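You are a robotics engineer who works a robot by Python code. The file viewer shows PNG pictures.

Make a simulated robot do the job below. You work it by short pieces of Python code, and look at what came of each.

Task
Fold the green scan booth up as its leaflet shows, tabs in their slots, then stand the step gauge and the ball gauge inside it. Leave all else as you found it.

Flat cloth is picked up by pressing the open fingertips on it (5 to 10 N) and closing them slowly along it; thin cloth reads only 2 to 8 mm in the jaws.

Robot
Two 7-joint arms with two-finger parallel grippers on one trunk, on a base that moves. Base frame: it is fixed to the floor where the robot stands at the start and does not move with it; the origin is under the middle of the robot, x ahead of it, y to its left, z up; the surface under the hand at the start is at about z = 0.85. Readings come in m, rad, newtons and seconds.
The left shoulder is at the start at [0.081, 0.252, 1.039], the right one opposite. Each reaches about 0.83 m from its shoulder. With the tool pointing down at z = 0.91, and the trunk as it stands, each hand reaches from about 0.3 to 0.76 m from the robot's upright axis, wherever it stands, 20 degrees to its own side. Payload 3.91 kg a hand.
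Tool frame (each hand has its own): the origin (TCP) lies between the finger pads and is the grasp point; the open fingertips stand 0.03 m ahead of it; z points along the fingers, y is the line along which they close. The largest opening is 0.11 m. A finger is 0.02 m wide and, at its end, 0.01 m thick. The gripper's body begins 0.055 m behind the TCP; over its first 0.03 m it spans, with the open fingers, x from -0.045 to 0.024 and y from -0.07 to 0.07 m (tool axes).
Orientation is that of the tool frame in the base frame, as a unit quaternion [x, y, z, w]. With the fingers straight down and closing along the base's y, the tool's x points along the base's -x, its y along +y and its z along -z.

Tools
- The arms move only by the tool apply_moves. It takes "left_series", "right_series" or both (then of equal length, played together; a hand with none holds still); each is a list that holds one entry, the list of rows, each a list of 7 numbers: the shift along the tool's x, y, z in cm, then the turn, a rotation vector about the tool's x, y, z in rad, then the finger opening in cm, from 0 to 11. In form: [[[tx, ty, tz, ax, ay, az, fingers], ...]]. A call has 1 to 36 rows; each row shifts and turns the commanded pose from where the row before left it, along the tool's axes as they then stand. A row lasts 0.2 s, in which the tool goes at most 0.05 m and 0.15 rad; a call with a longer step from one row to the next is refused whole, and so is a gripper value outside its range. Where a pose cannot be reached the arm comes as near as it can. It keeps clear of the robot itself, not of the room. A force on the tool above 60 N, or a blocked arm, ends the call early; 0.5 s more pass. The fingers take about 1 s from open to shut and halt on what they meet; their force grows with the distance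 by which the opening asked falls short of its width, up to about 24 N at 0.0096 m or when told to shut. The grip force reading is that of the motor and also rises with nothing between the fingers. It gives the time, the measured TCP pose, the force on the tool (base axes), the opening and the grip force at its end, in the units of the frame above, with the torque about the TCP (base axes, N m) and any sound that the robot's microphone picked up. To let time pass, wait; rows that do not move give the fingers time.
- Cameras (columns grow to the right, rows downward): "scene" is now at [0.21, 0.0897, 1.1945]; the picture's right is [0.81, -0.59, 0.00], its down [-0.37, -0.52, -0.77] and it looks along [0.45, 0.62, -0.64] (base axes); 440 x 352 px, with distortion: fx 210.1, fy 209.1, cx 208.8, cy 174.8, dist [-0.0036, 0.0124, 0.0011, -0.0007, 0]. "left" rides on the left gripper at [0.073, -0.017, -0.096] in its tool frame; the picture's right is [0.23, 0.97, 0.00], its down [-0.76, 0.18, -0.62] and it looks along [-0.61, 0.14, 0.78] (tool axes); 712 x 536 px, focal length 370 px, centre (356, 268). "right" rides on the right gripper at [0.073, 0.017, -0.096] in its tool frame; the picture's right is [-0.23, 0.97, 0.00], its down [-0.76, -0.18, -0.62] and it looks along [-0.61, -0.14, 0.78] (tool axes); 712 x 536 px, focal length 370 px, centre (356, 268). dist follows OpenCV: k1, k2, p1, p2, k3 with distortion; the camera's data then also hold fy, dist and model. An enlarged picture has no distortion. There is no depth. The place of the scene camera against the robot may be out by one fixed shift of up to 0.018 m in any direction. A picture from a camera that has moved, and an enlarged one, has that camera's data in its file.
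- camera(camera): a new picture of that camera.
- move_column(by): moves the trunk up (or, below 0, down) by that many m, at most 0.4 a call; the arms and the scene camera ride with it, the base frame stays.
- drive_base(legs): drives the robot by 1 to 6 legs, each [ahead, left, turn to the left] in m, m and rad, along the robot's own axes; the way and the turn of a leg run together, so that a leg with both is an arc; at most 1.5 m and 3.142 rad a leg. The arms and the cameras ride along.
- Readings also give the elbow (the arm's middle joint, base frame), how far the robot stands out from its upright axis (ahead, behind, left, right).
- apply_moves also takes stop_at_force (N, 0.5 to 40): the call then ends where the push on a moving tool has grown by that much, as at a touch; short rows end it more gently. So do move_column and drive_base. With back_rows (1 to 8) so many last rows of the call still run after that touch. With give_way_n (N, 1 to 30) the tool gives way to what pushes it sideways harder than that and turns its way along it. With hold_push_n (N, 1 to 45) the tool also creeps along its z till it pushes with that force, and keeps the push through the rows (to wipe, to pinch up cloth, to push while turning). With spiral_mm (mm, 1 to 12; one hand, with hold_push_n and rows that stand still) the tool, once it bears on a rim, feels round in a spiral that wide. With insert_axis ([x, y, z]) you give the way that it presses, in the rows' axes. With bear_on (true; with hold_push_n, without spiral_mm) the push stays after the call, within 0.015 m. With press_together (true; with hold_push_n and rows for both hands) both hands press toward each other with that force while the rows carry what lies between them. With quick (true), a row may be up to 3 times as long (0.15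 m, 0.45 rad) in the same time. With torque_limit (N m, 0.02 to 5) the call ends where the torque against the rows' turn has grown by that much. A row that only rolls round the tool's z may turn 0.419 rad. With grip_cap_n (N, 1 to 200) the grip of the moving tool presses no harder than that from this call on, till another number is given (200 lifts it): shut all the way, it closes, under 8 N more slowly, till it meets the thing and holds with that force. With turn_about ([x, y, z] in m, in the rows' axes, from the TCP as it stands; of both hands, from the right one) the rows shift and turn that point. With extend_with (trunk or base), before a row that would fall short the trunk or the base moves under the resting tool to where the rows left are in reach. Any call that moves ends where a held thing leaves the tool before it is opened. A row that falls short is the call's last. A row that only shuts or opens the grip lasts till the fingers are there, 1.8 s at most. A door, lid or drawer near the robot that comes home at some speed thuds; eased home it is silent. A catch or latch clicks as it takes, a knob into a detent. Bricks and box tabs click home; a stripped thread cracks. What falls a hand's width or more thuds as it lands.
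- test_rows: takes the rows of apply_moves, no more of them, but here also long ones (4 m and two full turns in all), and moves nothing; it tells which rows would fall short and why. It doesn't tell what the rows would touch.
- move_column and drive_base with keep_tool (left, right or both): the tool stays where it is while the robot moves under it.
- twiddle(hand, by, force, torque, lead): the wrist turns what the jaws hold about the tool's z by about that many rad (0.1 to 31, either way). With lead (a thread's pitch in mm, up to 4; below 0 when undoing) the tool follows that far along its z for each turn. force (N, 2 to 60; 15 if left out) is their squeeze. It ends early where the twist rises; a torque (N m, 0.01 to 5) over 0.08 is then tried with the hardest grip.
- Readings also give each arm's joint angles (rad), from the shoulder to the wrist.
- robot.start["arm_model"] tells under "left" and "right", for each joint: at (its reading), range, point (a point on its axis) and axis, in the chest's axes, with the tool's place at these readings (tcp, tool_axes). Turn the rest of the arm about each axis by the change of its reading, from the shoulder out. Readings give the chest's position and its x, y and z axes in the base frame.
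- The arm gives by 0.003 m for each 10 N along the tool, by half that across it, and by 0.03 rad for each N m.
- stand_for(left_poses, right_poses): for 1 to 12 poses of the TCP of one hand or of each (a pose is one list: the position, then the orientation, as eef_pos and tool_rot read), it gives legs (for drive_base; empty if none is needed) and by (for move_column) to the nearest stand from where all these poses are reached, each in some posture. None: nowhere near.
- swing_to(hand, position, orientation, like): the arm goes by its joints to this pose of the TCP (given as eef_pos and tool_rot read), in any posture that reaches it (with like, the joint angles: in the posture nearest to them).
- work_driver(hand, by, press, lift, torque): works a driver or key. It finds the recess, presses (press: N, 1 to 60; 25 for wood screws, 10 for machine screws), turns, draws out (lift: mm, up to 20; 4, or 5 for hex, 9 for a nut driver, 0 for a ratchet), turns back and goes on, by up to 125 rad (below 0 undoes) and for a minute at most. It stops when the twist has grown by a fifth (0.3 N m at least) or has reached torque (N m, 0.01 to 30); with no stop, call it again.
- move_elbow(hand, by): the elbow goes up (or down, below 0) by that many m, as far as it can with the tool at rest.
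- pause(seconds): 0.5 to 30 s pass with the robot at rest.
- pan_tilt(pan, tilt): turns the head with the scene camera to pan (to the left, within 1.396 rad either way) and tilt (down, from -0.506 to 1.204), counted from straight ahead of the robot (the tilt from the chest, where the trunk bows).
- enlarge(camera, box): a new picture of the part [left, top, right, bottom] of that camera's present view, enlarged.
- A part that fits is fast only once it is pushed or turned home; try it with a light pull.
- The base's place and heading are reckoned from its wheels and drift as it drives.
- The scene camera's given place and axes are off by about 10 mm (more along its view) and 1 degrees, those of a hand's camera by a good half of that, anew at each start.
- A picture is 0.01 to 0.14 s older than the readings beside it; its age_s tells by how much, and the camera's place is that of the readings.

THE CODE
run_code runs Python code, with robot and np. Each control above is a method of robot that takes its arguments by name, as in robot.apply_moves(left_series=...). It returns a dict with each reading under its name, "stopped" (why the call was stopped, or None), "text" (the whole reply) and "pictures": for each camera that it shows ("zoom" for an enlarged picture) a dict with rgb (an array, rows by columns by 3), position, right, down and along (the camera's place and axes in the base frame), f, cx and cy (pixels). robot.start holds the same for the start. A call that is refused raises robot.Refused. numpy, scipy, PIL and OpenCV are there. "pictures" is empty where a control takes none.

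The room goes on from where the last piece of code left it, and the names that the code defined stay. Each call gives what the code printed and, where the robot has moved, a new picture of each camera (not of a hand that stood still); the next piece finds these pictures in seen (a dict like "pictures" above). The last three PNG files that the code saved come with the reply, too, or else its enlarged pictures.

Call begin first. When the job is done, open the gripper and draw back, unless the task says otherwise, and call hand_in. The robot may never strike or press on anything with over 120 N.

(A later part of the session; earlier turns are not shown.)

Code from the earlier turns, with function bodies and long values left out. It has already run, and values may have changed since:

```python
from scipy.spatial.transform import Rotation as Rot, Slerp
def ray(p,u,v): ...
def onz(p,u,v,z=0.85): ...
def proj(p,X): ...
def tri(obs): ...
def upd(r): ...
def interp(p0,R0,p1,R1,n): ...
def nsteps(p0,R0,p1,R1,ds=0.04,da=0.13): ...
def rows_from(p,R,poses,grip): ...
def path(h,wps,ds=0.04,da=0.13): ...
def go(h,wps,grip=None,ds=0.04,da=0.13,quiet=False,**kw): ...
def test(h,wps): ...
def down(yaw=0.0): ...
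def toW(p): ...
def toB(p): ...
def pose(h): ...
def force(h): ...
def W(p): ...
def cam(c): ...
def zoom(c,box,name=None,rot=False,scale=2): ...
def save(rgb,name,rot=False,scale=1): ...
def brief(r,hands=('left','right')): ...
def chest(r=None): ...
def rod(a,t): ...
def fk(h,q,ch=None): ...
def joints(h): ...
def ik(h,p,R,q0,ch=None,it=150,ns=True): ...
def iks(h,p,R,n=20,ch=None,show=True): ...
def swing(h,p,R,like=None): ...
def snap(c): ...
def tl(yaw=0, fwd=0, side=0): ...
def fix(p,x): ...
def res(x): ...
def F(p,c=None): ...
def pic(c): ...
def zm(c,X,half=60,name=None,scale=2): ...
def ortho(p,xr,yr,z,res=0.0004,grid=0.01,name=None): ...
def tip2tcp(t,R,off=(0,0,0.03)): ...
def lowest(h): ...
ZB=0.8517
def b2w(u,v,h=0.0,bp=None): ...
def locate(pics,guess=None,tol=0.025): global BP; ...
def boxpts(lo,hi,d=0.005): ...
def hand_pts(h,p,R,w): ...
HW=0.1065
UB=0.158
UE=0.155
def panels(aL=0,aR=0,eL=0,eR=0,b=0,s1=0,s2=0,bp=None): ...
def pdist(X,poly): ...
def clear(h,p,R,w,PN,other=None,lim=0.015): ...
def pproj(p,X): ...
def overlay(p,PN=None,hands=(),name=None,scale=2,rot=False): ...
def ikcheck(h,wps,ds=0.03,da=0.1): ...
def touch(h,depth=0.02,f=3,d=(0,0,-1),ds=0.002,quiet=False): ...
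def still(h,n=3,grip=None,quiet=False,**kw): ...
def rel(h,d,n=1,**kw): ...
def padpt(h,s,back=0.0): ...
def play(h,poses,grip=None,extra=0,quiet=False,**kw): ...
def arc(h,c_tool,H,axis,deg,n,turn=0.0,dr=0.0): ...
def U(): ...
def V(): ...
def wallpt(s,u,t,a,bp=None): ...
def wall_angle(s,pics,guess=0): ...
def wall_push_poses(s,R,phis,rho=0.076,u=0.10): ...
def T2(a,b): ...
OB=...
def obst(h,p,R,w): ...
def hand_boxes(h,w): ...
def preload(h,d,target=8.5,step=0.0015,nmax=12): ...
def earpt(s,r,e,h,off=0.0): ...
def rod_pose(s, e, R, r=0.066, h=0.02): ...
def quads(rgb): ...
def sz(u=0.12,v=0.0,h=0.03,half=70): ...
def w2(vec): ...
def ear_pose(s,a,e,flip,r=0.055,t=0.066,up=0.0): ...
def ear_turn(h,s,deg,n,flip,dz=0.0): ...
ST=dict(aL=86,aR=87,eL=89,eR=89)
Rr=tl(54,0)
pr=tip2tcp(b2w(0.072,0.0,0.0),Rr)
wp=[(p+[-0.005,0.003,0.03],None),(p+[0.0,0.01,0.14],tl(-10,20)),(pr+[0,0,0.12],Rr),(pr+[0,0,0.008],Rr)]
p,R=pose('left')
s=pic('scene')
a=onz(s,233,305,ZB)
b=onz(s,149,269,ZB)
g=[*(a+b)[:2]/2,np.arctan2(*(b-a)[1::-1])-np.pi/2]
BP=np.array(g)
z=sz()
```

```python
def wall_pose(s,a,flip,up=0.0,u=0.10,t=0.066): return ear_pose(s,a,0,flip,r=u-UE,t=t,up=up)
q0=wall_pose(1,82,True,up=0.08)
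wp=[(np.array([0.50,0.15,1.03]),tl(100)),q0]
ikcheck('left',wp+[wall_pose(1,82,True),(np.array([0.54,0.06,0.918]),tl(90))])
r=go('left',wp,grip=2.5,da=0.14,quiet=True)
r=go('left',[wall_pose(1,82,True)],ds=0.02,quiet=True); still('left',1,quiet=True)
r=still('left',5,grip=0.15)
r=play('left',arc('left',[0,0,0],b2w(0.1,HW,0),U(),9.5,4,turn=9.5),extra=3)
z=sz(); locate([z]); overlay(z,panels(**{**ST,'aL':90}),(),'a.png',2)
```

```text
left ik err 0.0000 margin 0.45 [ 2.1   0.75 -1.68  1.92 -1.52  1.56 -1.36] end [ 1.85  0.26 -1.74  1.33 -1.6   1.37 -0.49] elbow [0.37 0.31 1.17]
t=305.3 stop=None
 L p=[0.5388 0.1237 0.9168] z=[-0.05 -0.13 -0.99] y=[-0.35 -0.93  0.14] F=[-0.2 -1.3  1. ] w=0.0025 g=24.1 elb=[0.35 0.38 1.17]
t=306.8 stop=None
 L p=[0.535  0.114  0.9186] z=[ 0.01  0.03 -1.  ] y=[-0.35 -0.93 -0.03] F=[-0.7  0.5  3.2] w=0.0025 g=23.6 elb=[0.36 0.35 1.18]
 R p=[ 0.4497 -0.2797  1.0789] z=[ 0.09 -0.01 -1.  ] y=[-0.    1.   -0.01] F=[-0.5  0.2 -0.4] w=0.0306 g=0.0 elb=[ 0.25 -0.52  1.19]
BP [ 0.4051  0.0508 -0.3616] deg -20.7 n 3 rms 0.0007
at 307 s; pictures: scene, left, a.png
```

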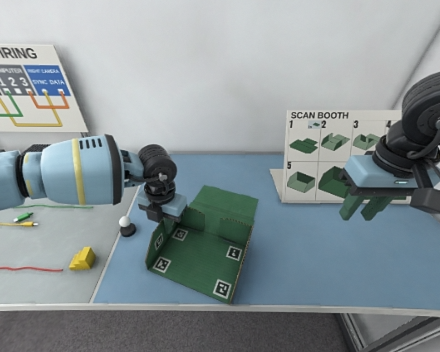

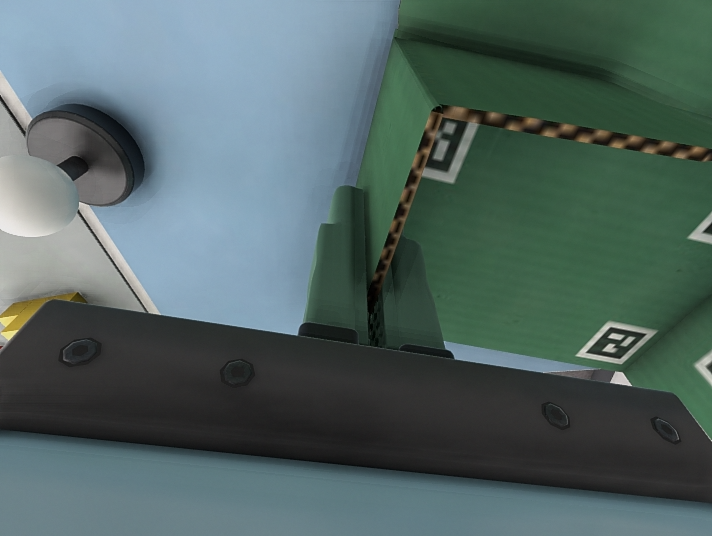

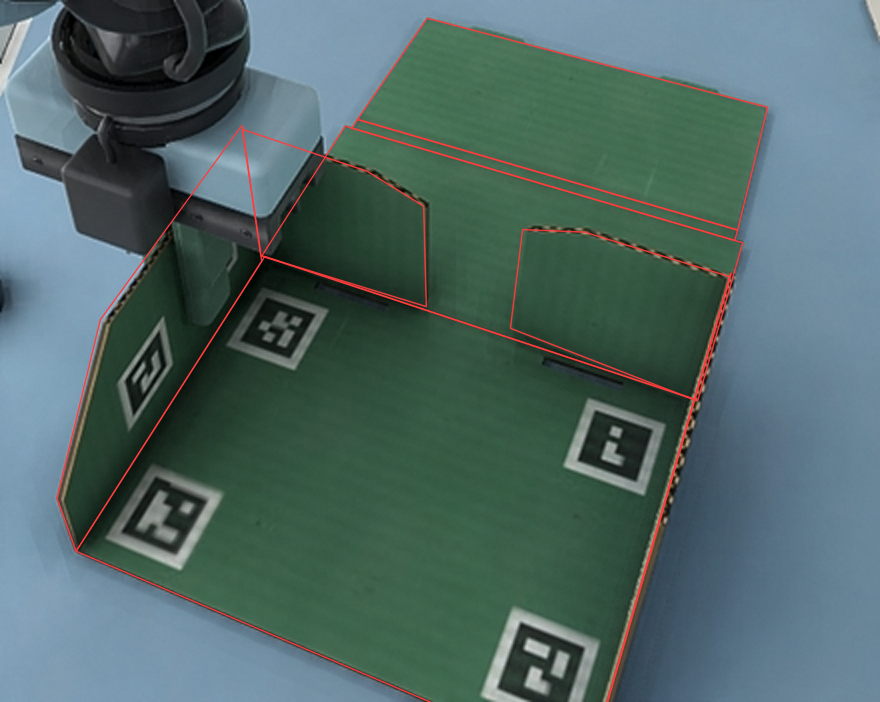

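```python
def carry_poses(h,bp1,n,lift=0.002):
    p,R=pose(h); bp0=BP.copy(); bp1=np.array(bp1,float); c0=b2w(0.079,0,0,bp0); c1=b2w(0.079,0,0,bp1); out=[(p+[0,0,lift],R)]
    for k in range(1,n+1):
        f=k/n; f=f*f*(3-2*f); Q=Rot.from_euler('z',(bp1[2]-bp0[2])*f); out.append((c0+(c1-c0)*f+Q.apply(p-c0)+[0,0,lift],Q*R))
    out.append((out[-1][0]-[0,0,lift],out[-1][1])); return out
tgt=[0.434,0.16,-np.pi/2]
r=play('left',carry_poses('left',tgt,24),extra=2)
BP=np.array(tgt); z=sz(0.17,0,0.02,95); locate([z]); overlay(z,panels(**{**ST,'aL':90}),(),'a.png',2)
```

```text
t=312.5 stop=None
 L p=[0.5399 0.0605 0.9196] z=[ 0.02  0.   -1.  ] y=[-1.    0.   -0.02] F=[ 0.5 -0.4  1.3] w=0.0025 g=23.6 elb=[0.37 0.31 1.18]
 R p=[ 0.4499 -0.2796  1.0789] z=[ 0.08 -0.   -1.  ] y=[-0.    1.   -0.01] F=[ 0.7 -0.4  0.8] w=0.0306 g=0.0 elb=[ 0.25 -0.52  1.19]
BP [ 0.4348  0.1612 -1.5755] deg -90.3 n 2 rms 0.0007
at 313 s; pictures: scene, left, a.png
```

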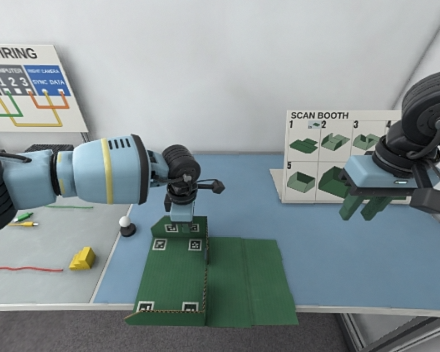

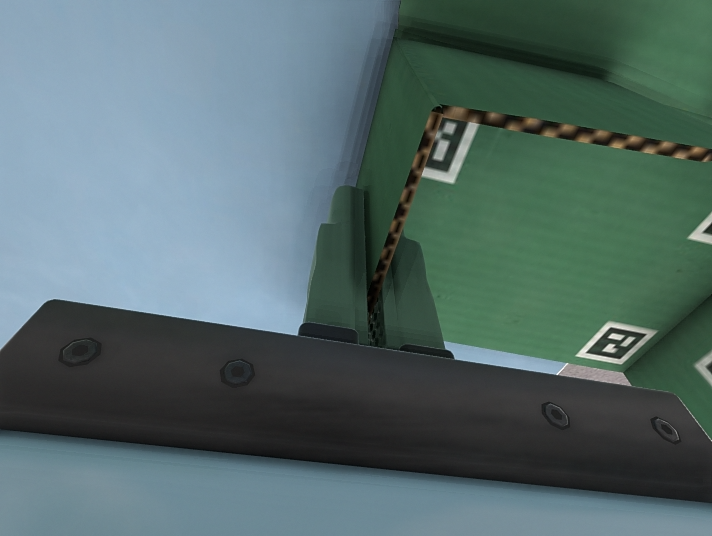

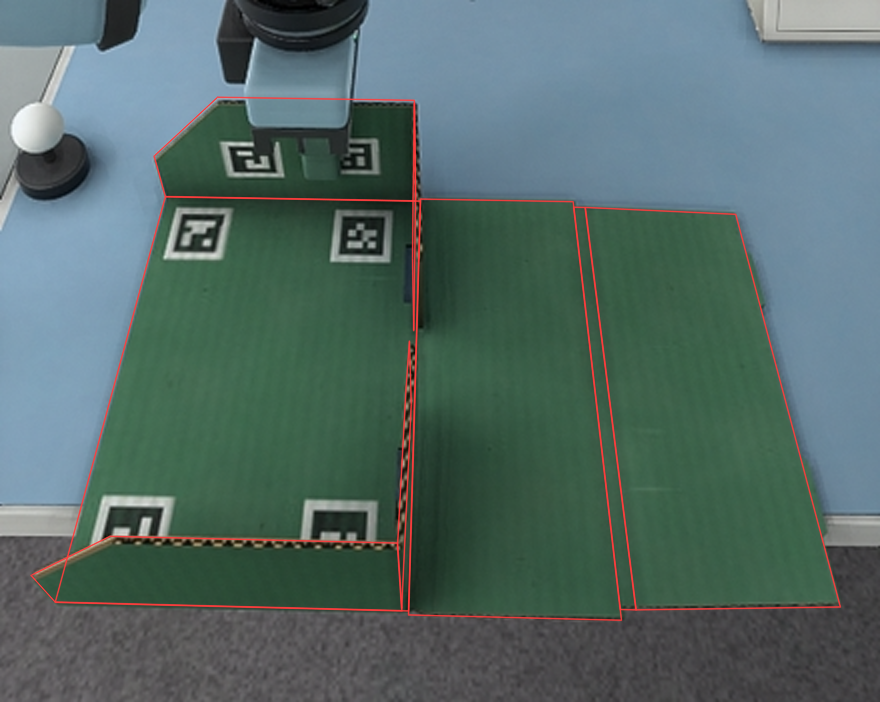

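```python
r=still('left',5,grip=2.5)
p,R=pose('left'); r=go('left',[(p+[0,0,0.085],None),([0.50,0.16,1.04],tl(20,10))],ds=0.025,quiet=True)
z=sz(0.17,0,0.02,95); locate([z]); overlay(z,panels(**{**ST,'aL':88}),(),'a.png',2)
OB['step']=(np.array([0.425,0.283,0.85]),np.array([0.475,0.338,0.905]))
for yaw in (-50,-60,-70,-80):
    R_=tl(yaw,35); p_=tip2tcp(b2w(0.058,0.012,0.006),R_)
    q,e,m,_=ik('left',p_,R_,[1.8,0.4,-1.8,1.8,-2.0,0.9,-2.4]); print(yaw,q.round(2),'e %.3f m %.2f'%(e,m),clear('left',p_,R_,0.08,panels(**ST),None,0.03),obst('left',p_,R_,0.08))
RP=tl(0,0,40)
for t in ([0.340,-0.22,0.835],[0.340,-0.17,0.835],[0.34,-0.16,0.9],[0.43,-0.13,0.92],[0.43,0.03,1.0]):
    print(t,ik('right',tip2tcp(t,RP),RP,joints('right')))
```

```text
t=313.9 stop=None
 L p=[0.5383 0.061  0.9188] z=[ 0.03  0.   -1.  ] y=[-1.    0.   -0.03] F=[-0.2  0.5  0.1] w=0.0256 g=0.0 elb=[0.37 0.32 1.18]
BP [ 0.4348  0.1613 -1.5753] deg -90.3 n 2 rms 0.0010
-50 [ 1.65  0.84 -1.78  2.14 -2.33  0.81 -2.47] e 0.000 m 0.38 {'f+:base': 0, 'f+:table': 2, 'f-:base': 0, 'f-:table': 2, 'body:wR': 24, 'cam:wR': 21} {'ball': 84, 'step': 79, 'leaflet': 409}
-60 [ 1.8   0.83 -1.94  2.08 -2.15  0.64 -2.71] e 0.000 m 0.30 {'f+:base': 0, 'f+:table': 2, 'f-:base': 0, 'f-:table': 2} {'ball': 76, 'step': 72, 'leaflet': 410}
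-70 [ 2.03  0.75 -2.21  2.01 -1.87  0.42 -2.99] e 0.001 m 0.01 {'f+:base': 0, 'f+:table': 2, 'f-:base': 0, 'f-:table': 2} {'ball': 64, 'step': 45, 'leaflet': 402}
-80 [ 1.84  0.81 -1.96  1.94 -1.58  0.59 -2.99] e 0.153 m 0.01 {'f+:base': 0, 'f+:table': 2, 'f-:base': 0, 'f-:table': 2} {'ball': 54, 'step': 23, 'leaflet': 394}
[0.34, -0.22, 0.835] (array([ 1.0149,  1.2854, -1.1883,  2.1128, -1.4236,  0.8135, -2.6156]), np.float64(8.658702843616822e-17), np.float64(0.38635820396878007), array([ 0.1295, -0.5623,  1.1063]))
[0.34, -0.17, 0.835] (array([ 1.1093,  1.1755, -1.2907,  2.1573, -1.5881,  0.795 , -2.3964]), np.float64(2.0202742246904068e-16), np.float64(0.35601861184769446), array([ 0.1588, -0.5467,  1.0874]))
[0.34, -0.16, 0.9] (array([ 1.224 ,  1.207 , -1.234 ,  2.2747, -1.5392,  0.8947, -2.2618]), np.float64(1.9438932713177074e-16), np.float64(0.23860316485117483), array([ 0.1638, -0.5516,  1.1086]))
[0.43, -0.13, 0.92] (array([ 1.3693,  0.9667, -1.2131,  1.9908, -1.4573,  1.0328, -2.2919]), np.float64(3.63909232020734e-16), np.float64(0.5225115104654614), array([ 0.2323, -0.5084,  1.0914]))
[0.43, 0.03, 1.0] (array([ 1.6688,  0.5601, -1.3463,  1.9485, -1.5831,  1.0478, -1.8187]), np.float64(2.4699569134665154e-16), np.float64(0.5648018775730816), array([ 0.3357, -0.4021,  1.1254]))
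at 317 s; pictures: scene, left, a.png
```

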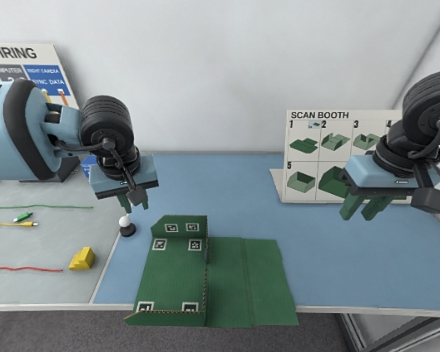

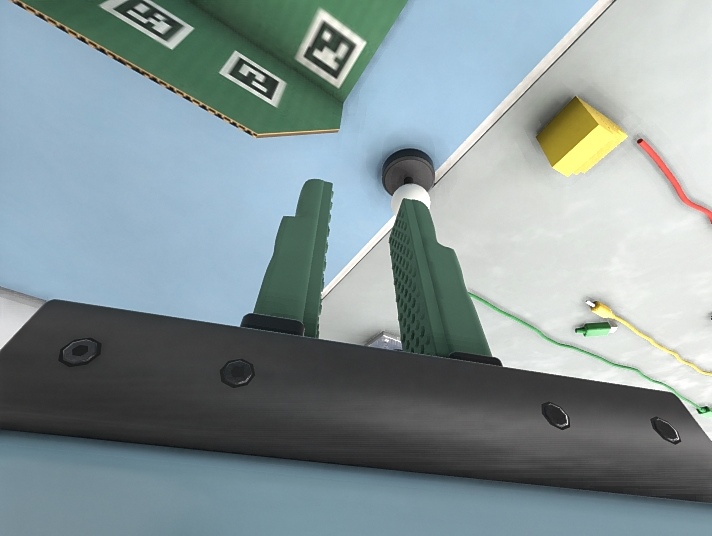

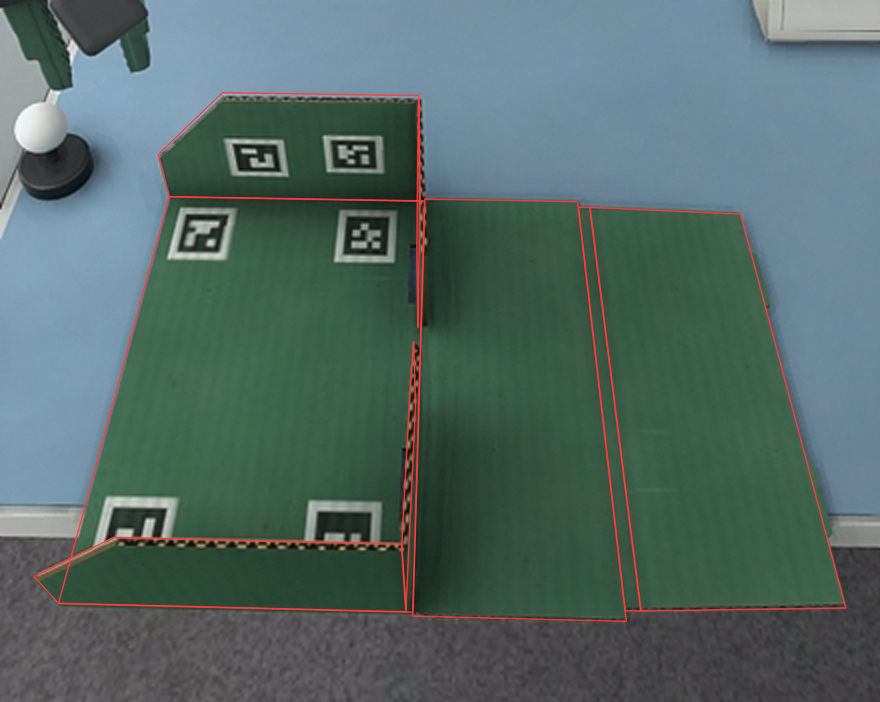

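```python
ST=dict(aL=90,aR=87,eL=88,eR=89)
RHl=tl(-58,35); pHl=tip2tcp(b2w(0.056,0.008,0.006),RHl)
r=go('left',[(pHl+[-0.01,0.02,0.13],tl(-45,25)),(pHl+[0,0.005,0.06],RHl),(pHl+[0,0,0.007],RHl)],grip=8,ds=0.025,quiet=True)
r=touch('left')
r=still('left',4,hold_push_n=14,bear_on=True)
locate([sz(0.1,0,0.02,80),pic('left')])
def tabledist(X): return np.linalg.norm(np.maximum(0,np.c_[0.357-X[:,0],X[:,2]-0.851]),axis=1).min()
L=(*pose('left'),0.08)
for yaw in (10,25,40,55):
  for lean in (45,55,65):
    for roll in (0,-90):
      R_=tl(yaw,lean)*Rot.from_euler('z',np.radians(-roll))
      M=R_.as_matrix(); up=0.01/np.sin(np.radians(lean))
      e=b2w(0.238,-0.108,-0.003); t=e+M[:,2]*0.016-[0,0,up+0.001]
      p_=tip2tcp(t,R_); Hh=hand_pts('right',p_,R_,0); X=np.vstack(list(Hh.values()))
      c=[min(pdist(np.vstack([Hh['body'],Hh['cam']])+d,P) for P in panels(**ST,b=b).values()) for b,d in [(b,b2w(UB+0.08*np.cos(np.radians(b)),-0.108,0.08*np.sin(np.radians(b)))-e-[0,0,0.003]) for b in (0,25,55)]]
      q,er,m,el=ik('right',p_,R_,joints('right'))
      print(yaw,lean,roll,'table %.3f'%tabledist(X),'body',np.round(c,3),'e %.3f m %.2f'%(er,m),q.round(1),el.round(2))
```

```text
t=322.6 stop=stopped in row 6 (left hand): the force on the tool changed by as much as was asked; the commanded pose now lies on the row's line, as far along as the tool got
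 L p=[0.4331 0.1224 0.8831] z=[ 0.3  -0.48 -0.82] y=[0.85 0.53 0.  ] F=[-0.4  0.2 -0.7] w=0.0798 g=0.3 elb=[0.28 0.49 1.15]
  >> stopped in row 6 (left hand): the force on the tool changed by as much as was asked; the commanded pose now lies on the row's line, as far along as the tool got
 lowest [0.3971 0.0896 0.8527]
t=323.6 stop=None
 L p=[0.4348 0.1179 0.883 ] z=[ 0.3  -0.49 -0.82] y=[0.85 0.53 0.  ] F=[-3.3  4.6 13.8] w=0.0797 g=0.1 elb=[0.28 0.49 1.14]
BP [ 0.4361  0.1567 -1.5669] deg -89.8 n 4 rms 0.0013
10 45 0 table 0.008 body [0.05  0.032 0.029] e 0.006 m 0.01 [ 1.9  0.1 -2.5  2.4 -2.9  1.6 -0.6] [ 0.38 -0.26  1.17]
10 45 -90 table 0.008 body [0.052 0.042 0.021] e 0.006 m 0.01 [ 1.9  0.1 -2.5  2.4 -2.9  1.6  1. ] [ 0.38 -0.26  1.17]
10 55 0 table 0.008 body [0.056 0.04  0.039] e 0.030 m 0.01 [ 1.9 -0.1 -2.6  2.3 -2.9  1.8 -0.4] [ 0.37 -0.2   1.16]
10 55 -90 table 0.008 body [0.058 0.049 0.03 ] e 0.030 m 0.01 [ 1.9 -0.1 -2.6  2.3 -2.9  1.8  1.2] [ 0.37 -0.2   1.16]
10 65 0 table 0.008 body [0.058 0.047 0.05 ] e 0.067 m 0.01 [ 1.8 -0.2 -2.6  2.3 -2.9  2.  -0.3] [ 0.36 -0.16  1.14]
10 65 -90 table 0.008 body [0.061 0.055 0.041] e 0.067 m 0.01 [ 1.8 -0.2 -2.6  2.3 -2.9  2.   1.3] [ 0.36 -0.16  1.14]
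25 45 0 table 0.007 body [0.04  0.018 0.021] e 0.066 m 0.01 [ 2.   0.1 -2.6  2.4 -2.9  1.4 -0.7] [ 0.38 -0.28  1.19]
25 45 -90 table 0.007 body [0.048 0.029 0.015] e 0.066 m 0.01 [ 2.   0.1 -2.6  2.4 -2.9  1.4  0.8] [ 0.38 -0.28  1.19]
25 55 0 table 0.007 body [0.04  0.022 0.03 ] e 0.085 m 0.01 [ 2.  -0.2 -2.6  2.4 -2.9  1.6 -0.4] [ 0.37 -0.18  1.2 ]
25 55 -90 table 0.007 body [0.049 0.034 0.022] e 0.236 m 0.01 [ 0.8  0.8 -1.5  2.5 -2.9  1.3 -0.4] [ 0.15 -0.47  0.96]
25 65 0 table 0.007 body [0.041 0.029 0.041] e 0.147 m 0.01 [ 2.  -0.4 -2.6  2.4 -2.9  1.9 -0.1] [ 0.35 -0.11  1.2 ]
25 65 -90 table 0.007 body [0.05  0.04  0.031] e 0.000 m 0.01 [-0.4 -0.2 -0.3  2.3 -2.9  0.6 -2.2] [-0.15 -0.19  0.93]
40 45 0 table 0.007 body [0.024 0.003 0.013] e 0.047 m 0.01 [ 0.3  0.6 -0.8  2.4 -2.9  1.1 -2.8] [ 0.05 -0.43  0.91]
40 45 -90 table 0.007 body [0.035 0.016 0.009] e 0.031 m 0.01 [ 0.1  0.3 -0.5  2.4 -2.9  1.2 -1.6] [-0.02 -0.34  0.88]
40 55 0 table 0.007 body [0.022 0.006 0.02 ] e 0.056 m 0.01 [ 0.   0.5 -0.6  2.4 -2.9  0.9 -3. ] [-0.02 -0.4   0.9 ]
40 55 -90 table 0.007 body [0.033 0.018 0.013] e 0.000 m 0.04 [-0.1  0.2 -0.3  2.4 -2.8  1.  -2. ] [-0.08 -0.3   0.89]
40 65 0 table 0.007 body [0.021 0.009 0.03 ] e 0.070 m 0.01 [-0.   0.5 -0.5  2.3 -2.9  0.6 -3. ] [-0.05 -0.4   0.91]
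40 65 -90 table 0.007 body [0.032 0.022 0.019] e 0.000 m 0.20 [-0.2  0.2 -0.3  2.3 -2.6  0.7 -2.2] [-0.1 -0.3  0.9]
55 45 0 table 0.009 body [0.013 0.    0.003] e 0.000 m 0.04 [ 0.9  0.9 -1.4  2.4 -2.8  0.8 -2.6] [ 0.17 -0.5   1.01]
55 45 -90 table 0.009 body [0.021 0.002 0.001] e 0.000 m 0.16 [ 0.5  0.8 -0.9  2.4 -2.7  1.  -1.4] [ 0.09 -0.47  0.94]
55 55 0 table 0.009 body [0.003 0.001 0.01 ] e 0.000 m 0.01 [ 0.5  0.9 -1.   2.3 -2.9  0.7 -2.8] [ 0.1  -0.5   0.98]
55 55 -90 table 0.009 body [0.015 0.003 0.004] e 0.000 m 0.19 [ 0.1  0.6 -0.5  2.3 -2.6  0.8 -1.8] [ 0.01 -0.42  0.91]
55 65 0 table 0.009 body [0.003 0.001 0.019] e 0.000 m 0.01 [ 0.3  0.9 -0.9  2.3 -2.9  0.4 -2.9] [ 0.06 -0.49  0.96]
55 65 -90 table 0.009 body [0.012 0.003 0.008] e 0.000 m 0.25 [ 0.   0.6 -0.5  2.3 -2.4  0.6 -2. ] [-0.02 -0.42  0.92]
at 324 s; pictures: scene, left, 421_zoom.png
```

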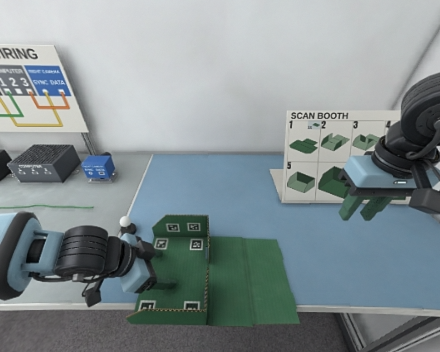

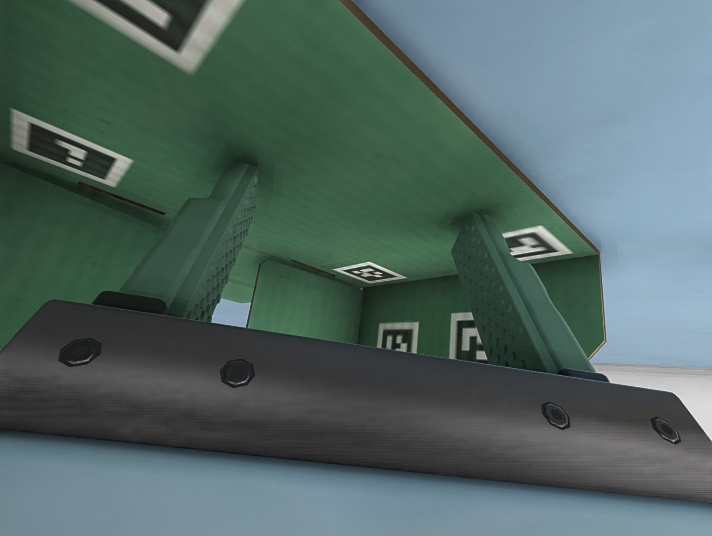

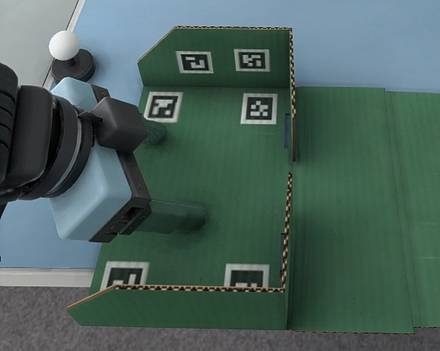

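```python
for yaw in (0,-12,-25):
  for side in (45,52,60):
      R_=tl(yaw,0,side); M=R_.as_matrix(); up=0.011/np.sin(np.radians(side))
      e=b2w(0.350,-0.101,-0.003); t=e+M[:,2]*0.028-[0,0,up+0.001]; t[0]=0.341
      p_=tip2tcp(t,R_); Hh=hand_pts('right',p_,R_,0); X=np.vstack(list(Hh.values()))
      q,er,m,el=ik('right',p_,R_,joints('right'))
      print(yaw,side,t,'table %.3f'%tabledist(X),'e %.3f m %.2f'%(er,m),q.round(1),el.round(2),'wrist',(p_-M[:,2]*0.19).round(2))
z=zm('scene',[0.35,-0.19,0.85],40,'a.png',2)
print([onz(z,220,v,0.851).round(4) for v in (100,150,175,200)])
```

```text
0 45 [ 0.341  -0.1739  0.8123] table 0.000 e 0.000 m 0.39 [ 0.9  1.2 -1.2  2.1 -1.5  0.7 -2.6] [ 0.14 -0.54  1.07] wrist [ 0.34 -0.33  0.97]
0 52 [ 0.341  -0.1716  0.8165] table 0.000 e 0.000 m 0.20 [ 0.7  1.1 -0.9  2.  -1.3  0.8 -2.8] [ 0.12 -0.54  1.04] wrist [ 0.34 -0.34  0.95]
0 60 [ 0.341  -0.1694  0.821 ] table 0.000 e 0.000 m 0.09 [ 0.3  0.9 -0.4  1.9 -1.4  1.1 -2.9] [ 0.07 -0.5   0.97] wrist [ 0.34 -0.36  0.93]
-12 45 [ 0.341  -0.1743  0.8123] table 0.005 e 0.000 m 0.36 [ 1.   1.2 -1.3  2.2 -1.7  0.5 -2.3] [ 0.14 -0.55  1.09] wrist [ 0.31 -0.33  0.97]
-12 52 [ 0.341  -0.1721  0.8165] table 0.005 e 0.000 m 0.40 [ 0.8  1.2 -1.1  2.1 -1.4  0.5 -2.6] [ 0.12 -0.55  1.07] wrist [ 0.3  -0.34  0.95]
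-12 60 [ 0.341  -0.1699  0.821 ] table 0.000 e 0.000 m 0.21 [ 0.3  1.  -0.5  2.1 -1.4  0.7 -2.8] [ 0.06 -0.53  1.01] wrist [ 0.3  -0.36  0.93]
-25 45 [ 0.341  -0.1757  0.8123] table 0.004 e 0.000 m 0.26 [ 0.8  1.2 -1.2  2.2 -2.2  0.5 -1.7] [ 0.11 -0.56  1.08] wrist [ 0.28 -0.32  0.97]
-25 52 [ 0.341  -0.1737  0.8165] table 0.004 e 0.000 m 0.30 [ 0.8  1.3 -1.2  2.2 -2.1  0.3 -1.9] [ 0.11 -0.56  1.08] wrist [ 0.27 -0.33  0.95]
-25 60 [ 0.341  -0.1717  0.821 ] table 0.005 e 0.000 m 0.35 [ 1.3  1.3 -1.9  2.2 -2.  -0.1 -1.9] [ 0.14 -0.56  1.12] wrist [ 0.26 -0.34  0.93]
[array([ 0.3795, -0.1972,  0.851 ]), array([ 0.3613, -0.1916,  0.851 ]), array([ 0.3526, -0.189 ,  0.851 ]), array([ 0.3441, -0.1864,  0.851 ])]
at 324 s; pictures: a.png
```

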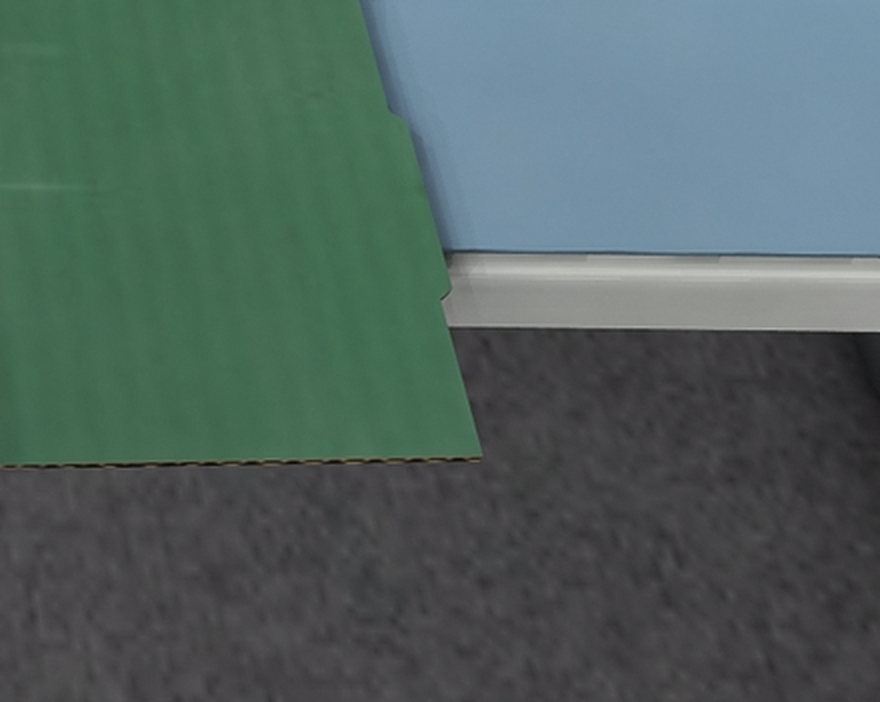

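```python
RQ=tl(-12,0,52)
wp=[(tip2tcp([0.37,-0.25,0.97],tl(-5,0,25)),tl(-5,0,25)),(tip2tcp([0.335,-0.235,0.90],RQ),RQ),(tip2tcp([0.331,-0.228,0.820],RQ),RQ)]
ikcheck('right',wp)
print([round(tabledist(np.vstack(list(hand_pts('right',*w,0).values()))),3) for w in wp])
r=go('right',wp[:2],grip=0,ds=0.025,quiet=True); print(r['stopped'],toW(r['right_elbow']))
r=go('right',wp[2:],ds=0.01,stop_at_force=5)
r=go('right',[(tip2tcp([0.343,-0.176,0.819],RQ),RQ)],ds=0.008,stop_at_force=5)
```

```text
right ik err 0.0000 margin 0.04 [ 0.87  1.37 -1.25  2.08 -1.04  0.47 -2.97] end [ 0.87  1.37 -1.25  2.08 -1.04  0.47 -2.97] elbow [ 0.1  -0.57  1.12]
[np.float64(0.115), np.float64(0.043), np.float64(0.009)]
None [ 0.087  -0.5832  1.1625]
t=329.5 stop=None
 L p=[0.435  0.1179 0.8821] z=[ 0.31 -0.49 -0.82] y=[0.85 0.53 0.  ] F=[ 0.1  2.6 13.5] w=0.0797 g=0.1 elb=[0.28 0.48 1.14]
 R p=[ 0.3244 -0.2496  0.8366] z=[ 0.17  0.77 -0.62] y=[0.12 0.6  0.79] F=[-0.   0.2 -1.1] w=0.0 g=16.3 elb=[ 0.11 -0.57  1.13]
t=332.0 stop=None
 L p=[0.4351 0.1178 0.8821] z=[ 0.31 -0.49 -0.82] y=[0.85 0.53 0.  ] F=[ 0.4  2.9 14.9] w=0.0797 g=0.0 elb=[0.28 0.48 1.14]
 R p=[ 0.3379 -0.2004  0.839 ] z=[ 0.16  0.77 -0.62] y=[0.13 0.6  0.79] F=[-0.2  0.6 -1.2] w=0.0 g=16.7 elb=[ 0.14 -0.56  1.1 ]
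at 332 s; pictures: scene, right
```

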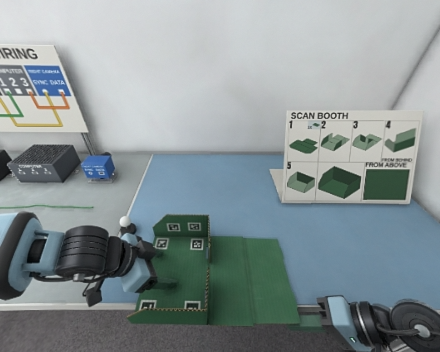

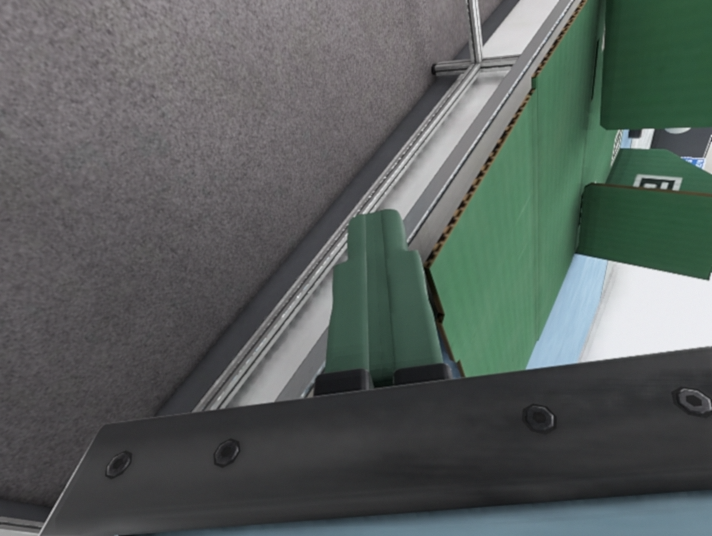

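```python
def flap_pt(b,s,rf,v,off=0.0):
    b=np.radians(b); s=np.radians(s); f=b+s
    u=UB+0.094*np.cos(b)+0.007*np.cos(b+s/2)+rf*np.cos(f)+off*np.sin(f); h=0.094*np.sin(b)+0.007*np.sin(b+s/2)+rf*np.sin(f)-off*np.cos(f)
    return b2w(u,v,h)
T=[[0.343,-0.176,0.84],[0.343,-0.174,0.862],[0.346,-0.170,0.88],[0.355,-0.166,0.897],[0.365,-0.156,0.918],[0.375,-0.146,0.934]]
r=go('right',[(tip2tcp(t,RQ),RQ) for t in T],ds=0.006)
z=sz(0.17,0,0.04,95); locate([z]); overlay(z,panels(**ST,b=22,s1=11,s2=11),(),'a.png',2)
overlay(pic('right'),panels(**ST,b=22,s1=11,s2=11),(),'b.png',1.5)
```

```text
t=337.5 stop=None
 L p=[0.4365 0.1174 0.8824] z=[ 0.31 -0.49 -0.82] y=[0.85 0.53 0.  ] F=[-0.5  3.4 13.5] w=0.0797 g=0.1 elb=[0.28 0.48 1.14]
 R p=[ 0.3693 -0.1705  0.9531] z=[ 0.16  0.78 -0.61] y=[0.12 0.6  0.79] F=[-1.7 -2.8  0.2] w=0.0 g=16.4 elb=[ 0.16 -0.56  1.13]
BP [ 0.4381  0.1566 -1.5794] deg -90.5 n 2 rms 0.0012
at 337 s; pictures: scene, right, a.png, b.png
```

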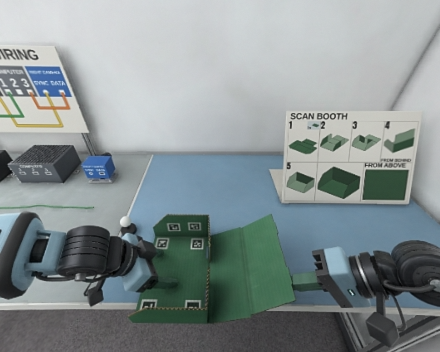

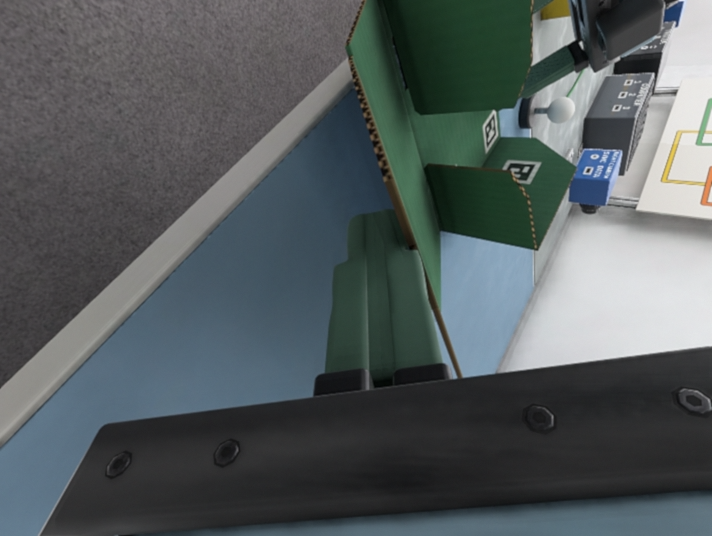

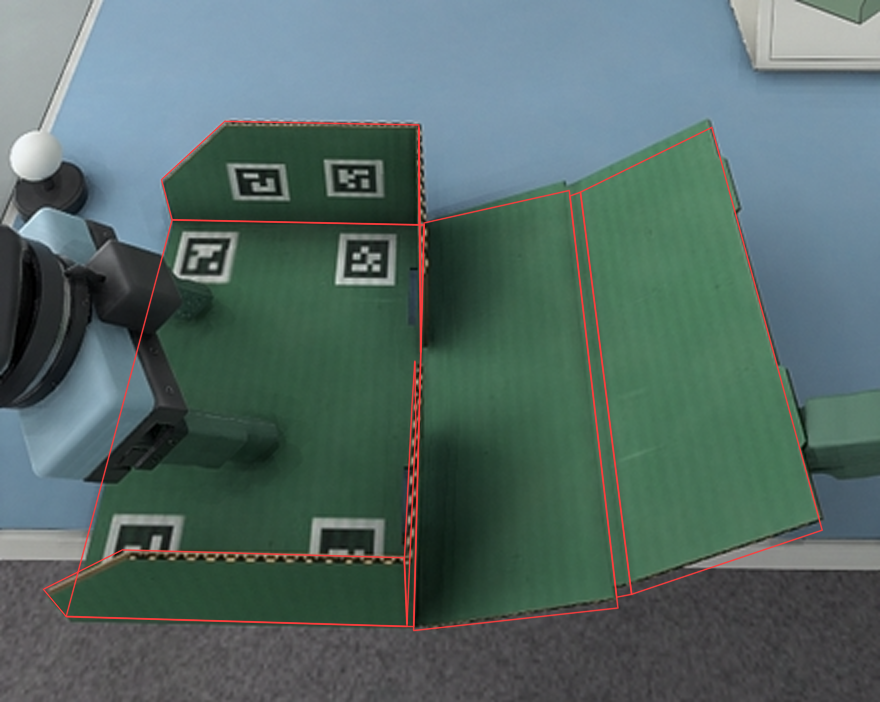

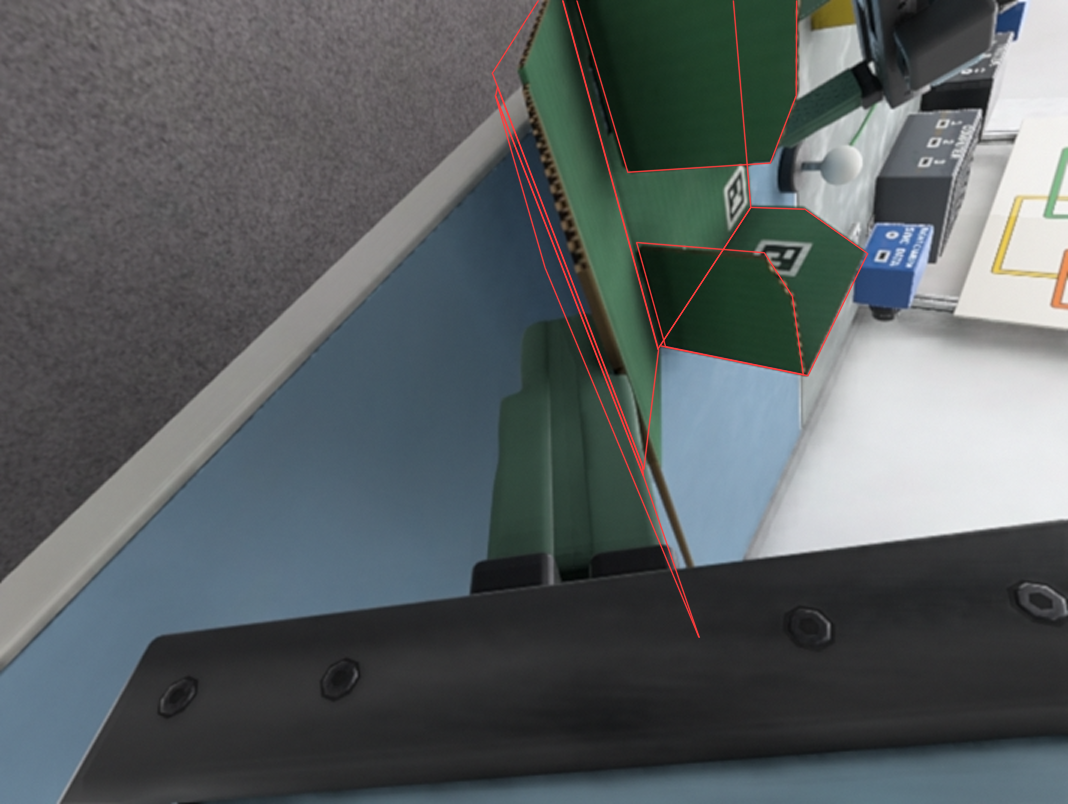

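```python
def flap_push(b,s,R,v,rf=0.068):
    n=flap_pt(b,s,0,0,1)-flap_pt(b,s,0,0,0); M=R.as_matrix()
    off=0.002+0.007*abs(n@M[:,1])+0.01*abs(n@M[:,0])
    return tip2tcp(flap_pt(b,s,rf,v,off),R),R
bs=np.linspace(30,70,11)
wp=[flap_push(b,19,tl(-12+12*k/10,0,52-7*k/10),-0.058+0.03*k/10) for k,b in enumerate(bs)]
print(wp[0][0],pose('right')[0])
r=go('right',wp,ds=0.008)
z=sz(0.15,0,0.06,95); locate([z]); overlay(z,panels(**ST,b=70,s1=9.5,s2=9.5),(),'a.png',2)
```

```text
[ 0.3727 -0.1632  0.9662] [ 0.3693 -0.1705  0.9531]
t=342.4 stop=None
 L p=[0.437  0.116  0.8827] z=[ 0.31 -0.49 -0.82] y=[ 0.85  0.53 -0.  ] F=[-0.9  2.5 14.9] w=0.0797 g=0.1 elb=[0.28 0.48 1.14]
 R p=[ 0.4091 -0.0648  1.0359] z=[ 0.01  0.7  -0.71] y=[0.   0.71 0.7 ] F=[-0.7 -0.9 -0.7] w=0.0 g=17.1 elb=[ 0.29 -0.48  1.14]
BP [ 0.4387  0.1563 -1.5791] deg -90.5 n 2 rms 0.0011
at 342 s; pictures: scene, right, a.png
```

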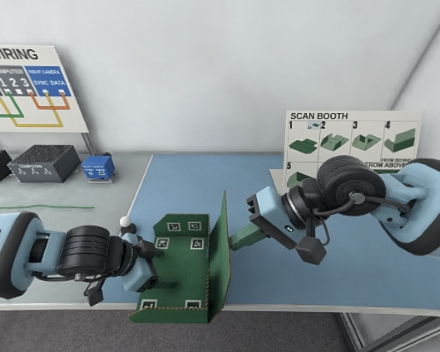

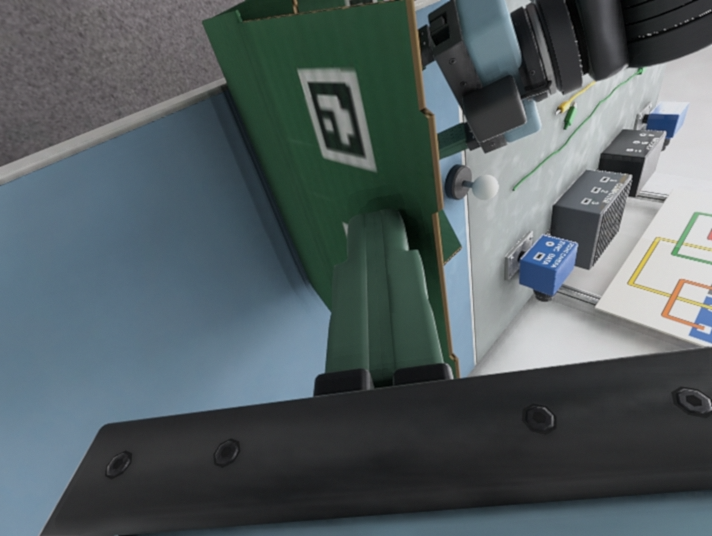

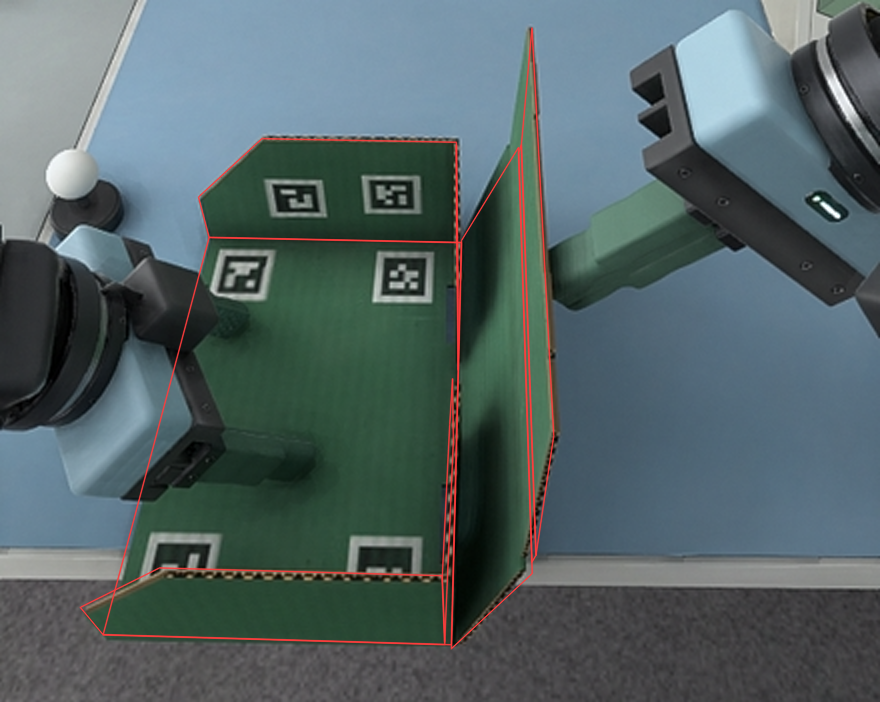

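```python
R45=tl(0,0,45)
r=go('right',[flap_push(b,16,R45,-0.025) for b in (78,82,86,90)],ds=0.008)
z=sz(0.15,0,0.06,95); locate([z]); overlay(z,panels(**ST,b=90,s1=8,s2=8),(),'a.png',2)
L=(*pose('left'),0.08)
def roll_pose(s,side,w,v=-0.012,rf=0.068,b=90):
    R=tl(np.degrees(BP[2])+90,0,side); M=R.as_matrix()
    n=flap_pt(b,s,0,0,1)-flap_pt(b,s,0,0,0)
    # tip of the front finger (f+): pad edge at y=w/2, rounded back to y=w/2+0.008
    sup=max(0,-n@M[:,1])*0.007
    c=flap_pt(b,s,rf,v,0.0025+sup)
    return c-R.apply([0,w/2,0.03]),R
PLAN=[(16,45,0),(35,35,0),(55,22,0.03),(75,10,0.07),(90,4,0.10),(105,0,0.10),(120,0,0.09),(135,0,0.07),(150,0,0.05),(165,0,0.03),(178,0,0.013)]
for s,side,w in PLAN:
    PN=panels(**ST,b=90,s1=s/2,s2=s/2); q=roll_pose(s,side,w)
    print(s,q[0].round(3),clear('right',*q,w,PN,L,0.03),{k:v for k,v in clear('left',*L,PN,None,0.03).items() if 'flap' in k})
```

```text
t=344.5 stop=None
 L p=[0.4371 0.1158 0.8827] z=[ 0.31 -0.49 -0.82] y=[ 0.85  0.53 -0.  ] F=[-0.2  2.1 13.7] w=0.0797 g=0.0 elb=[0.28 0.48 1.14]
 R p=[ 0.4128 -0.0076  1.0406] z=[-0.01  0.71 -0.71] y=[-0.    0.71  0.71] F=[-0.3 -2.4  0.1] w=0.0 g=16.6 elb=[ 0.32 -0.43  1.14]
BP [ 0.4396  0.1583 -1.6091] deg -92.2 n 1 rms 0.0013
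16 [ 0.421 -0.006  1.041] {'f+:flap': 1, 'f-:flap': 6, 'hands': 101} {}
35 [0.422 0.021 1.035] {'f+:flap': 1, 'f-:flap': 5, 'hands': 76} {}
55 [0.423 0.032 1.016] {'f+:flap': 2, 'f-:flap': 11, 'hands': 52} {}
75 [0.423 0.03  0.995] {'f+:flap': 2, 'f-:eR': 27, 'f-:back': 14, 'f-:spine': 9, 'f-:flap': 9, 'hands': 28} {'body:flap': 17}
90 [0.422 0.022 0.98 ] {'f+:flap': 2, 'f-:back': 27, 'f-:spine': 27, 'hands': 20} {'f-:flap': 15, 'body:flap': 3}
105 [0.422 0.023 0.965] {'f+:flap': 2, 'f-:eR': 30, 'f-:back': 28, 'f-:spine': 28, 'hands': 16} {'f-:flap': 5, 'body:flap': 11}
120 [0.422 0.022 0.947] {'f+:flap': 2, 'f-:eR': 25, 'f-:back': 24, 'f-:spine': 24, 'f-:flap': 30, 'hands': 20} {'f-:flap': 2}
135 [0.422 0.022 0.932] {'f+:flap': 2, 'f-:eL': 26, 'f-:eR': 15, 'f-:back': 14, 'f-:spine': 14, 'f-:flap': 20, 'hands': 25} {'f-:flap': 6}
150 [0.422 0.019 0.92 ] {'f+:flap': 2, 'f-:eL': 24, 'f-:eR': 9, 'f-:back': 7, 'f-:spine': 7, 'f-:flap': 14, 'body:back': 29, 'body:spine': 27, 'body:flap': 27, 'hands': 27} {'f-:flap': 15}
165 [0.422 0.013 0.912] {'f+:base': 30, 'f+:eR': 25, 'f+:back': 27, 'f+:spine': 20, 'f+:flap': 3, 'f-:eL': 23, 'f-:eR': 5, 'f-:back': 3, 'f-:spine': 3, 'f-:flap': 10, 'body:eR': 28, 'body:back': 21, 'body:spine': 20, 'body:flap': 20, 'hands': 34} {}
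178 [0.422 0.006 0.908] {'f+:base': 26, 'f+:eL': 25, 'f+:eR': 10, 'f+:back': 12, 'f+:spine': 5, 'f+:flap': 3, 'f+:table': 28, 'f-:base': 26, 'f-:eL': 23, 'f-:eR': 3, 'f-:back': 1, 'f-:spine': 2, 'f-:flap': 8, 'f-:table': 28, 'body:eR': 25, 'body:back': 17, 'body:spine': 17, 'body:flap': 17, 'hands': 39} {}
at 345 s; pictures: scene, right, a.png
```

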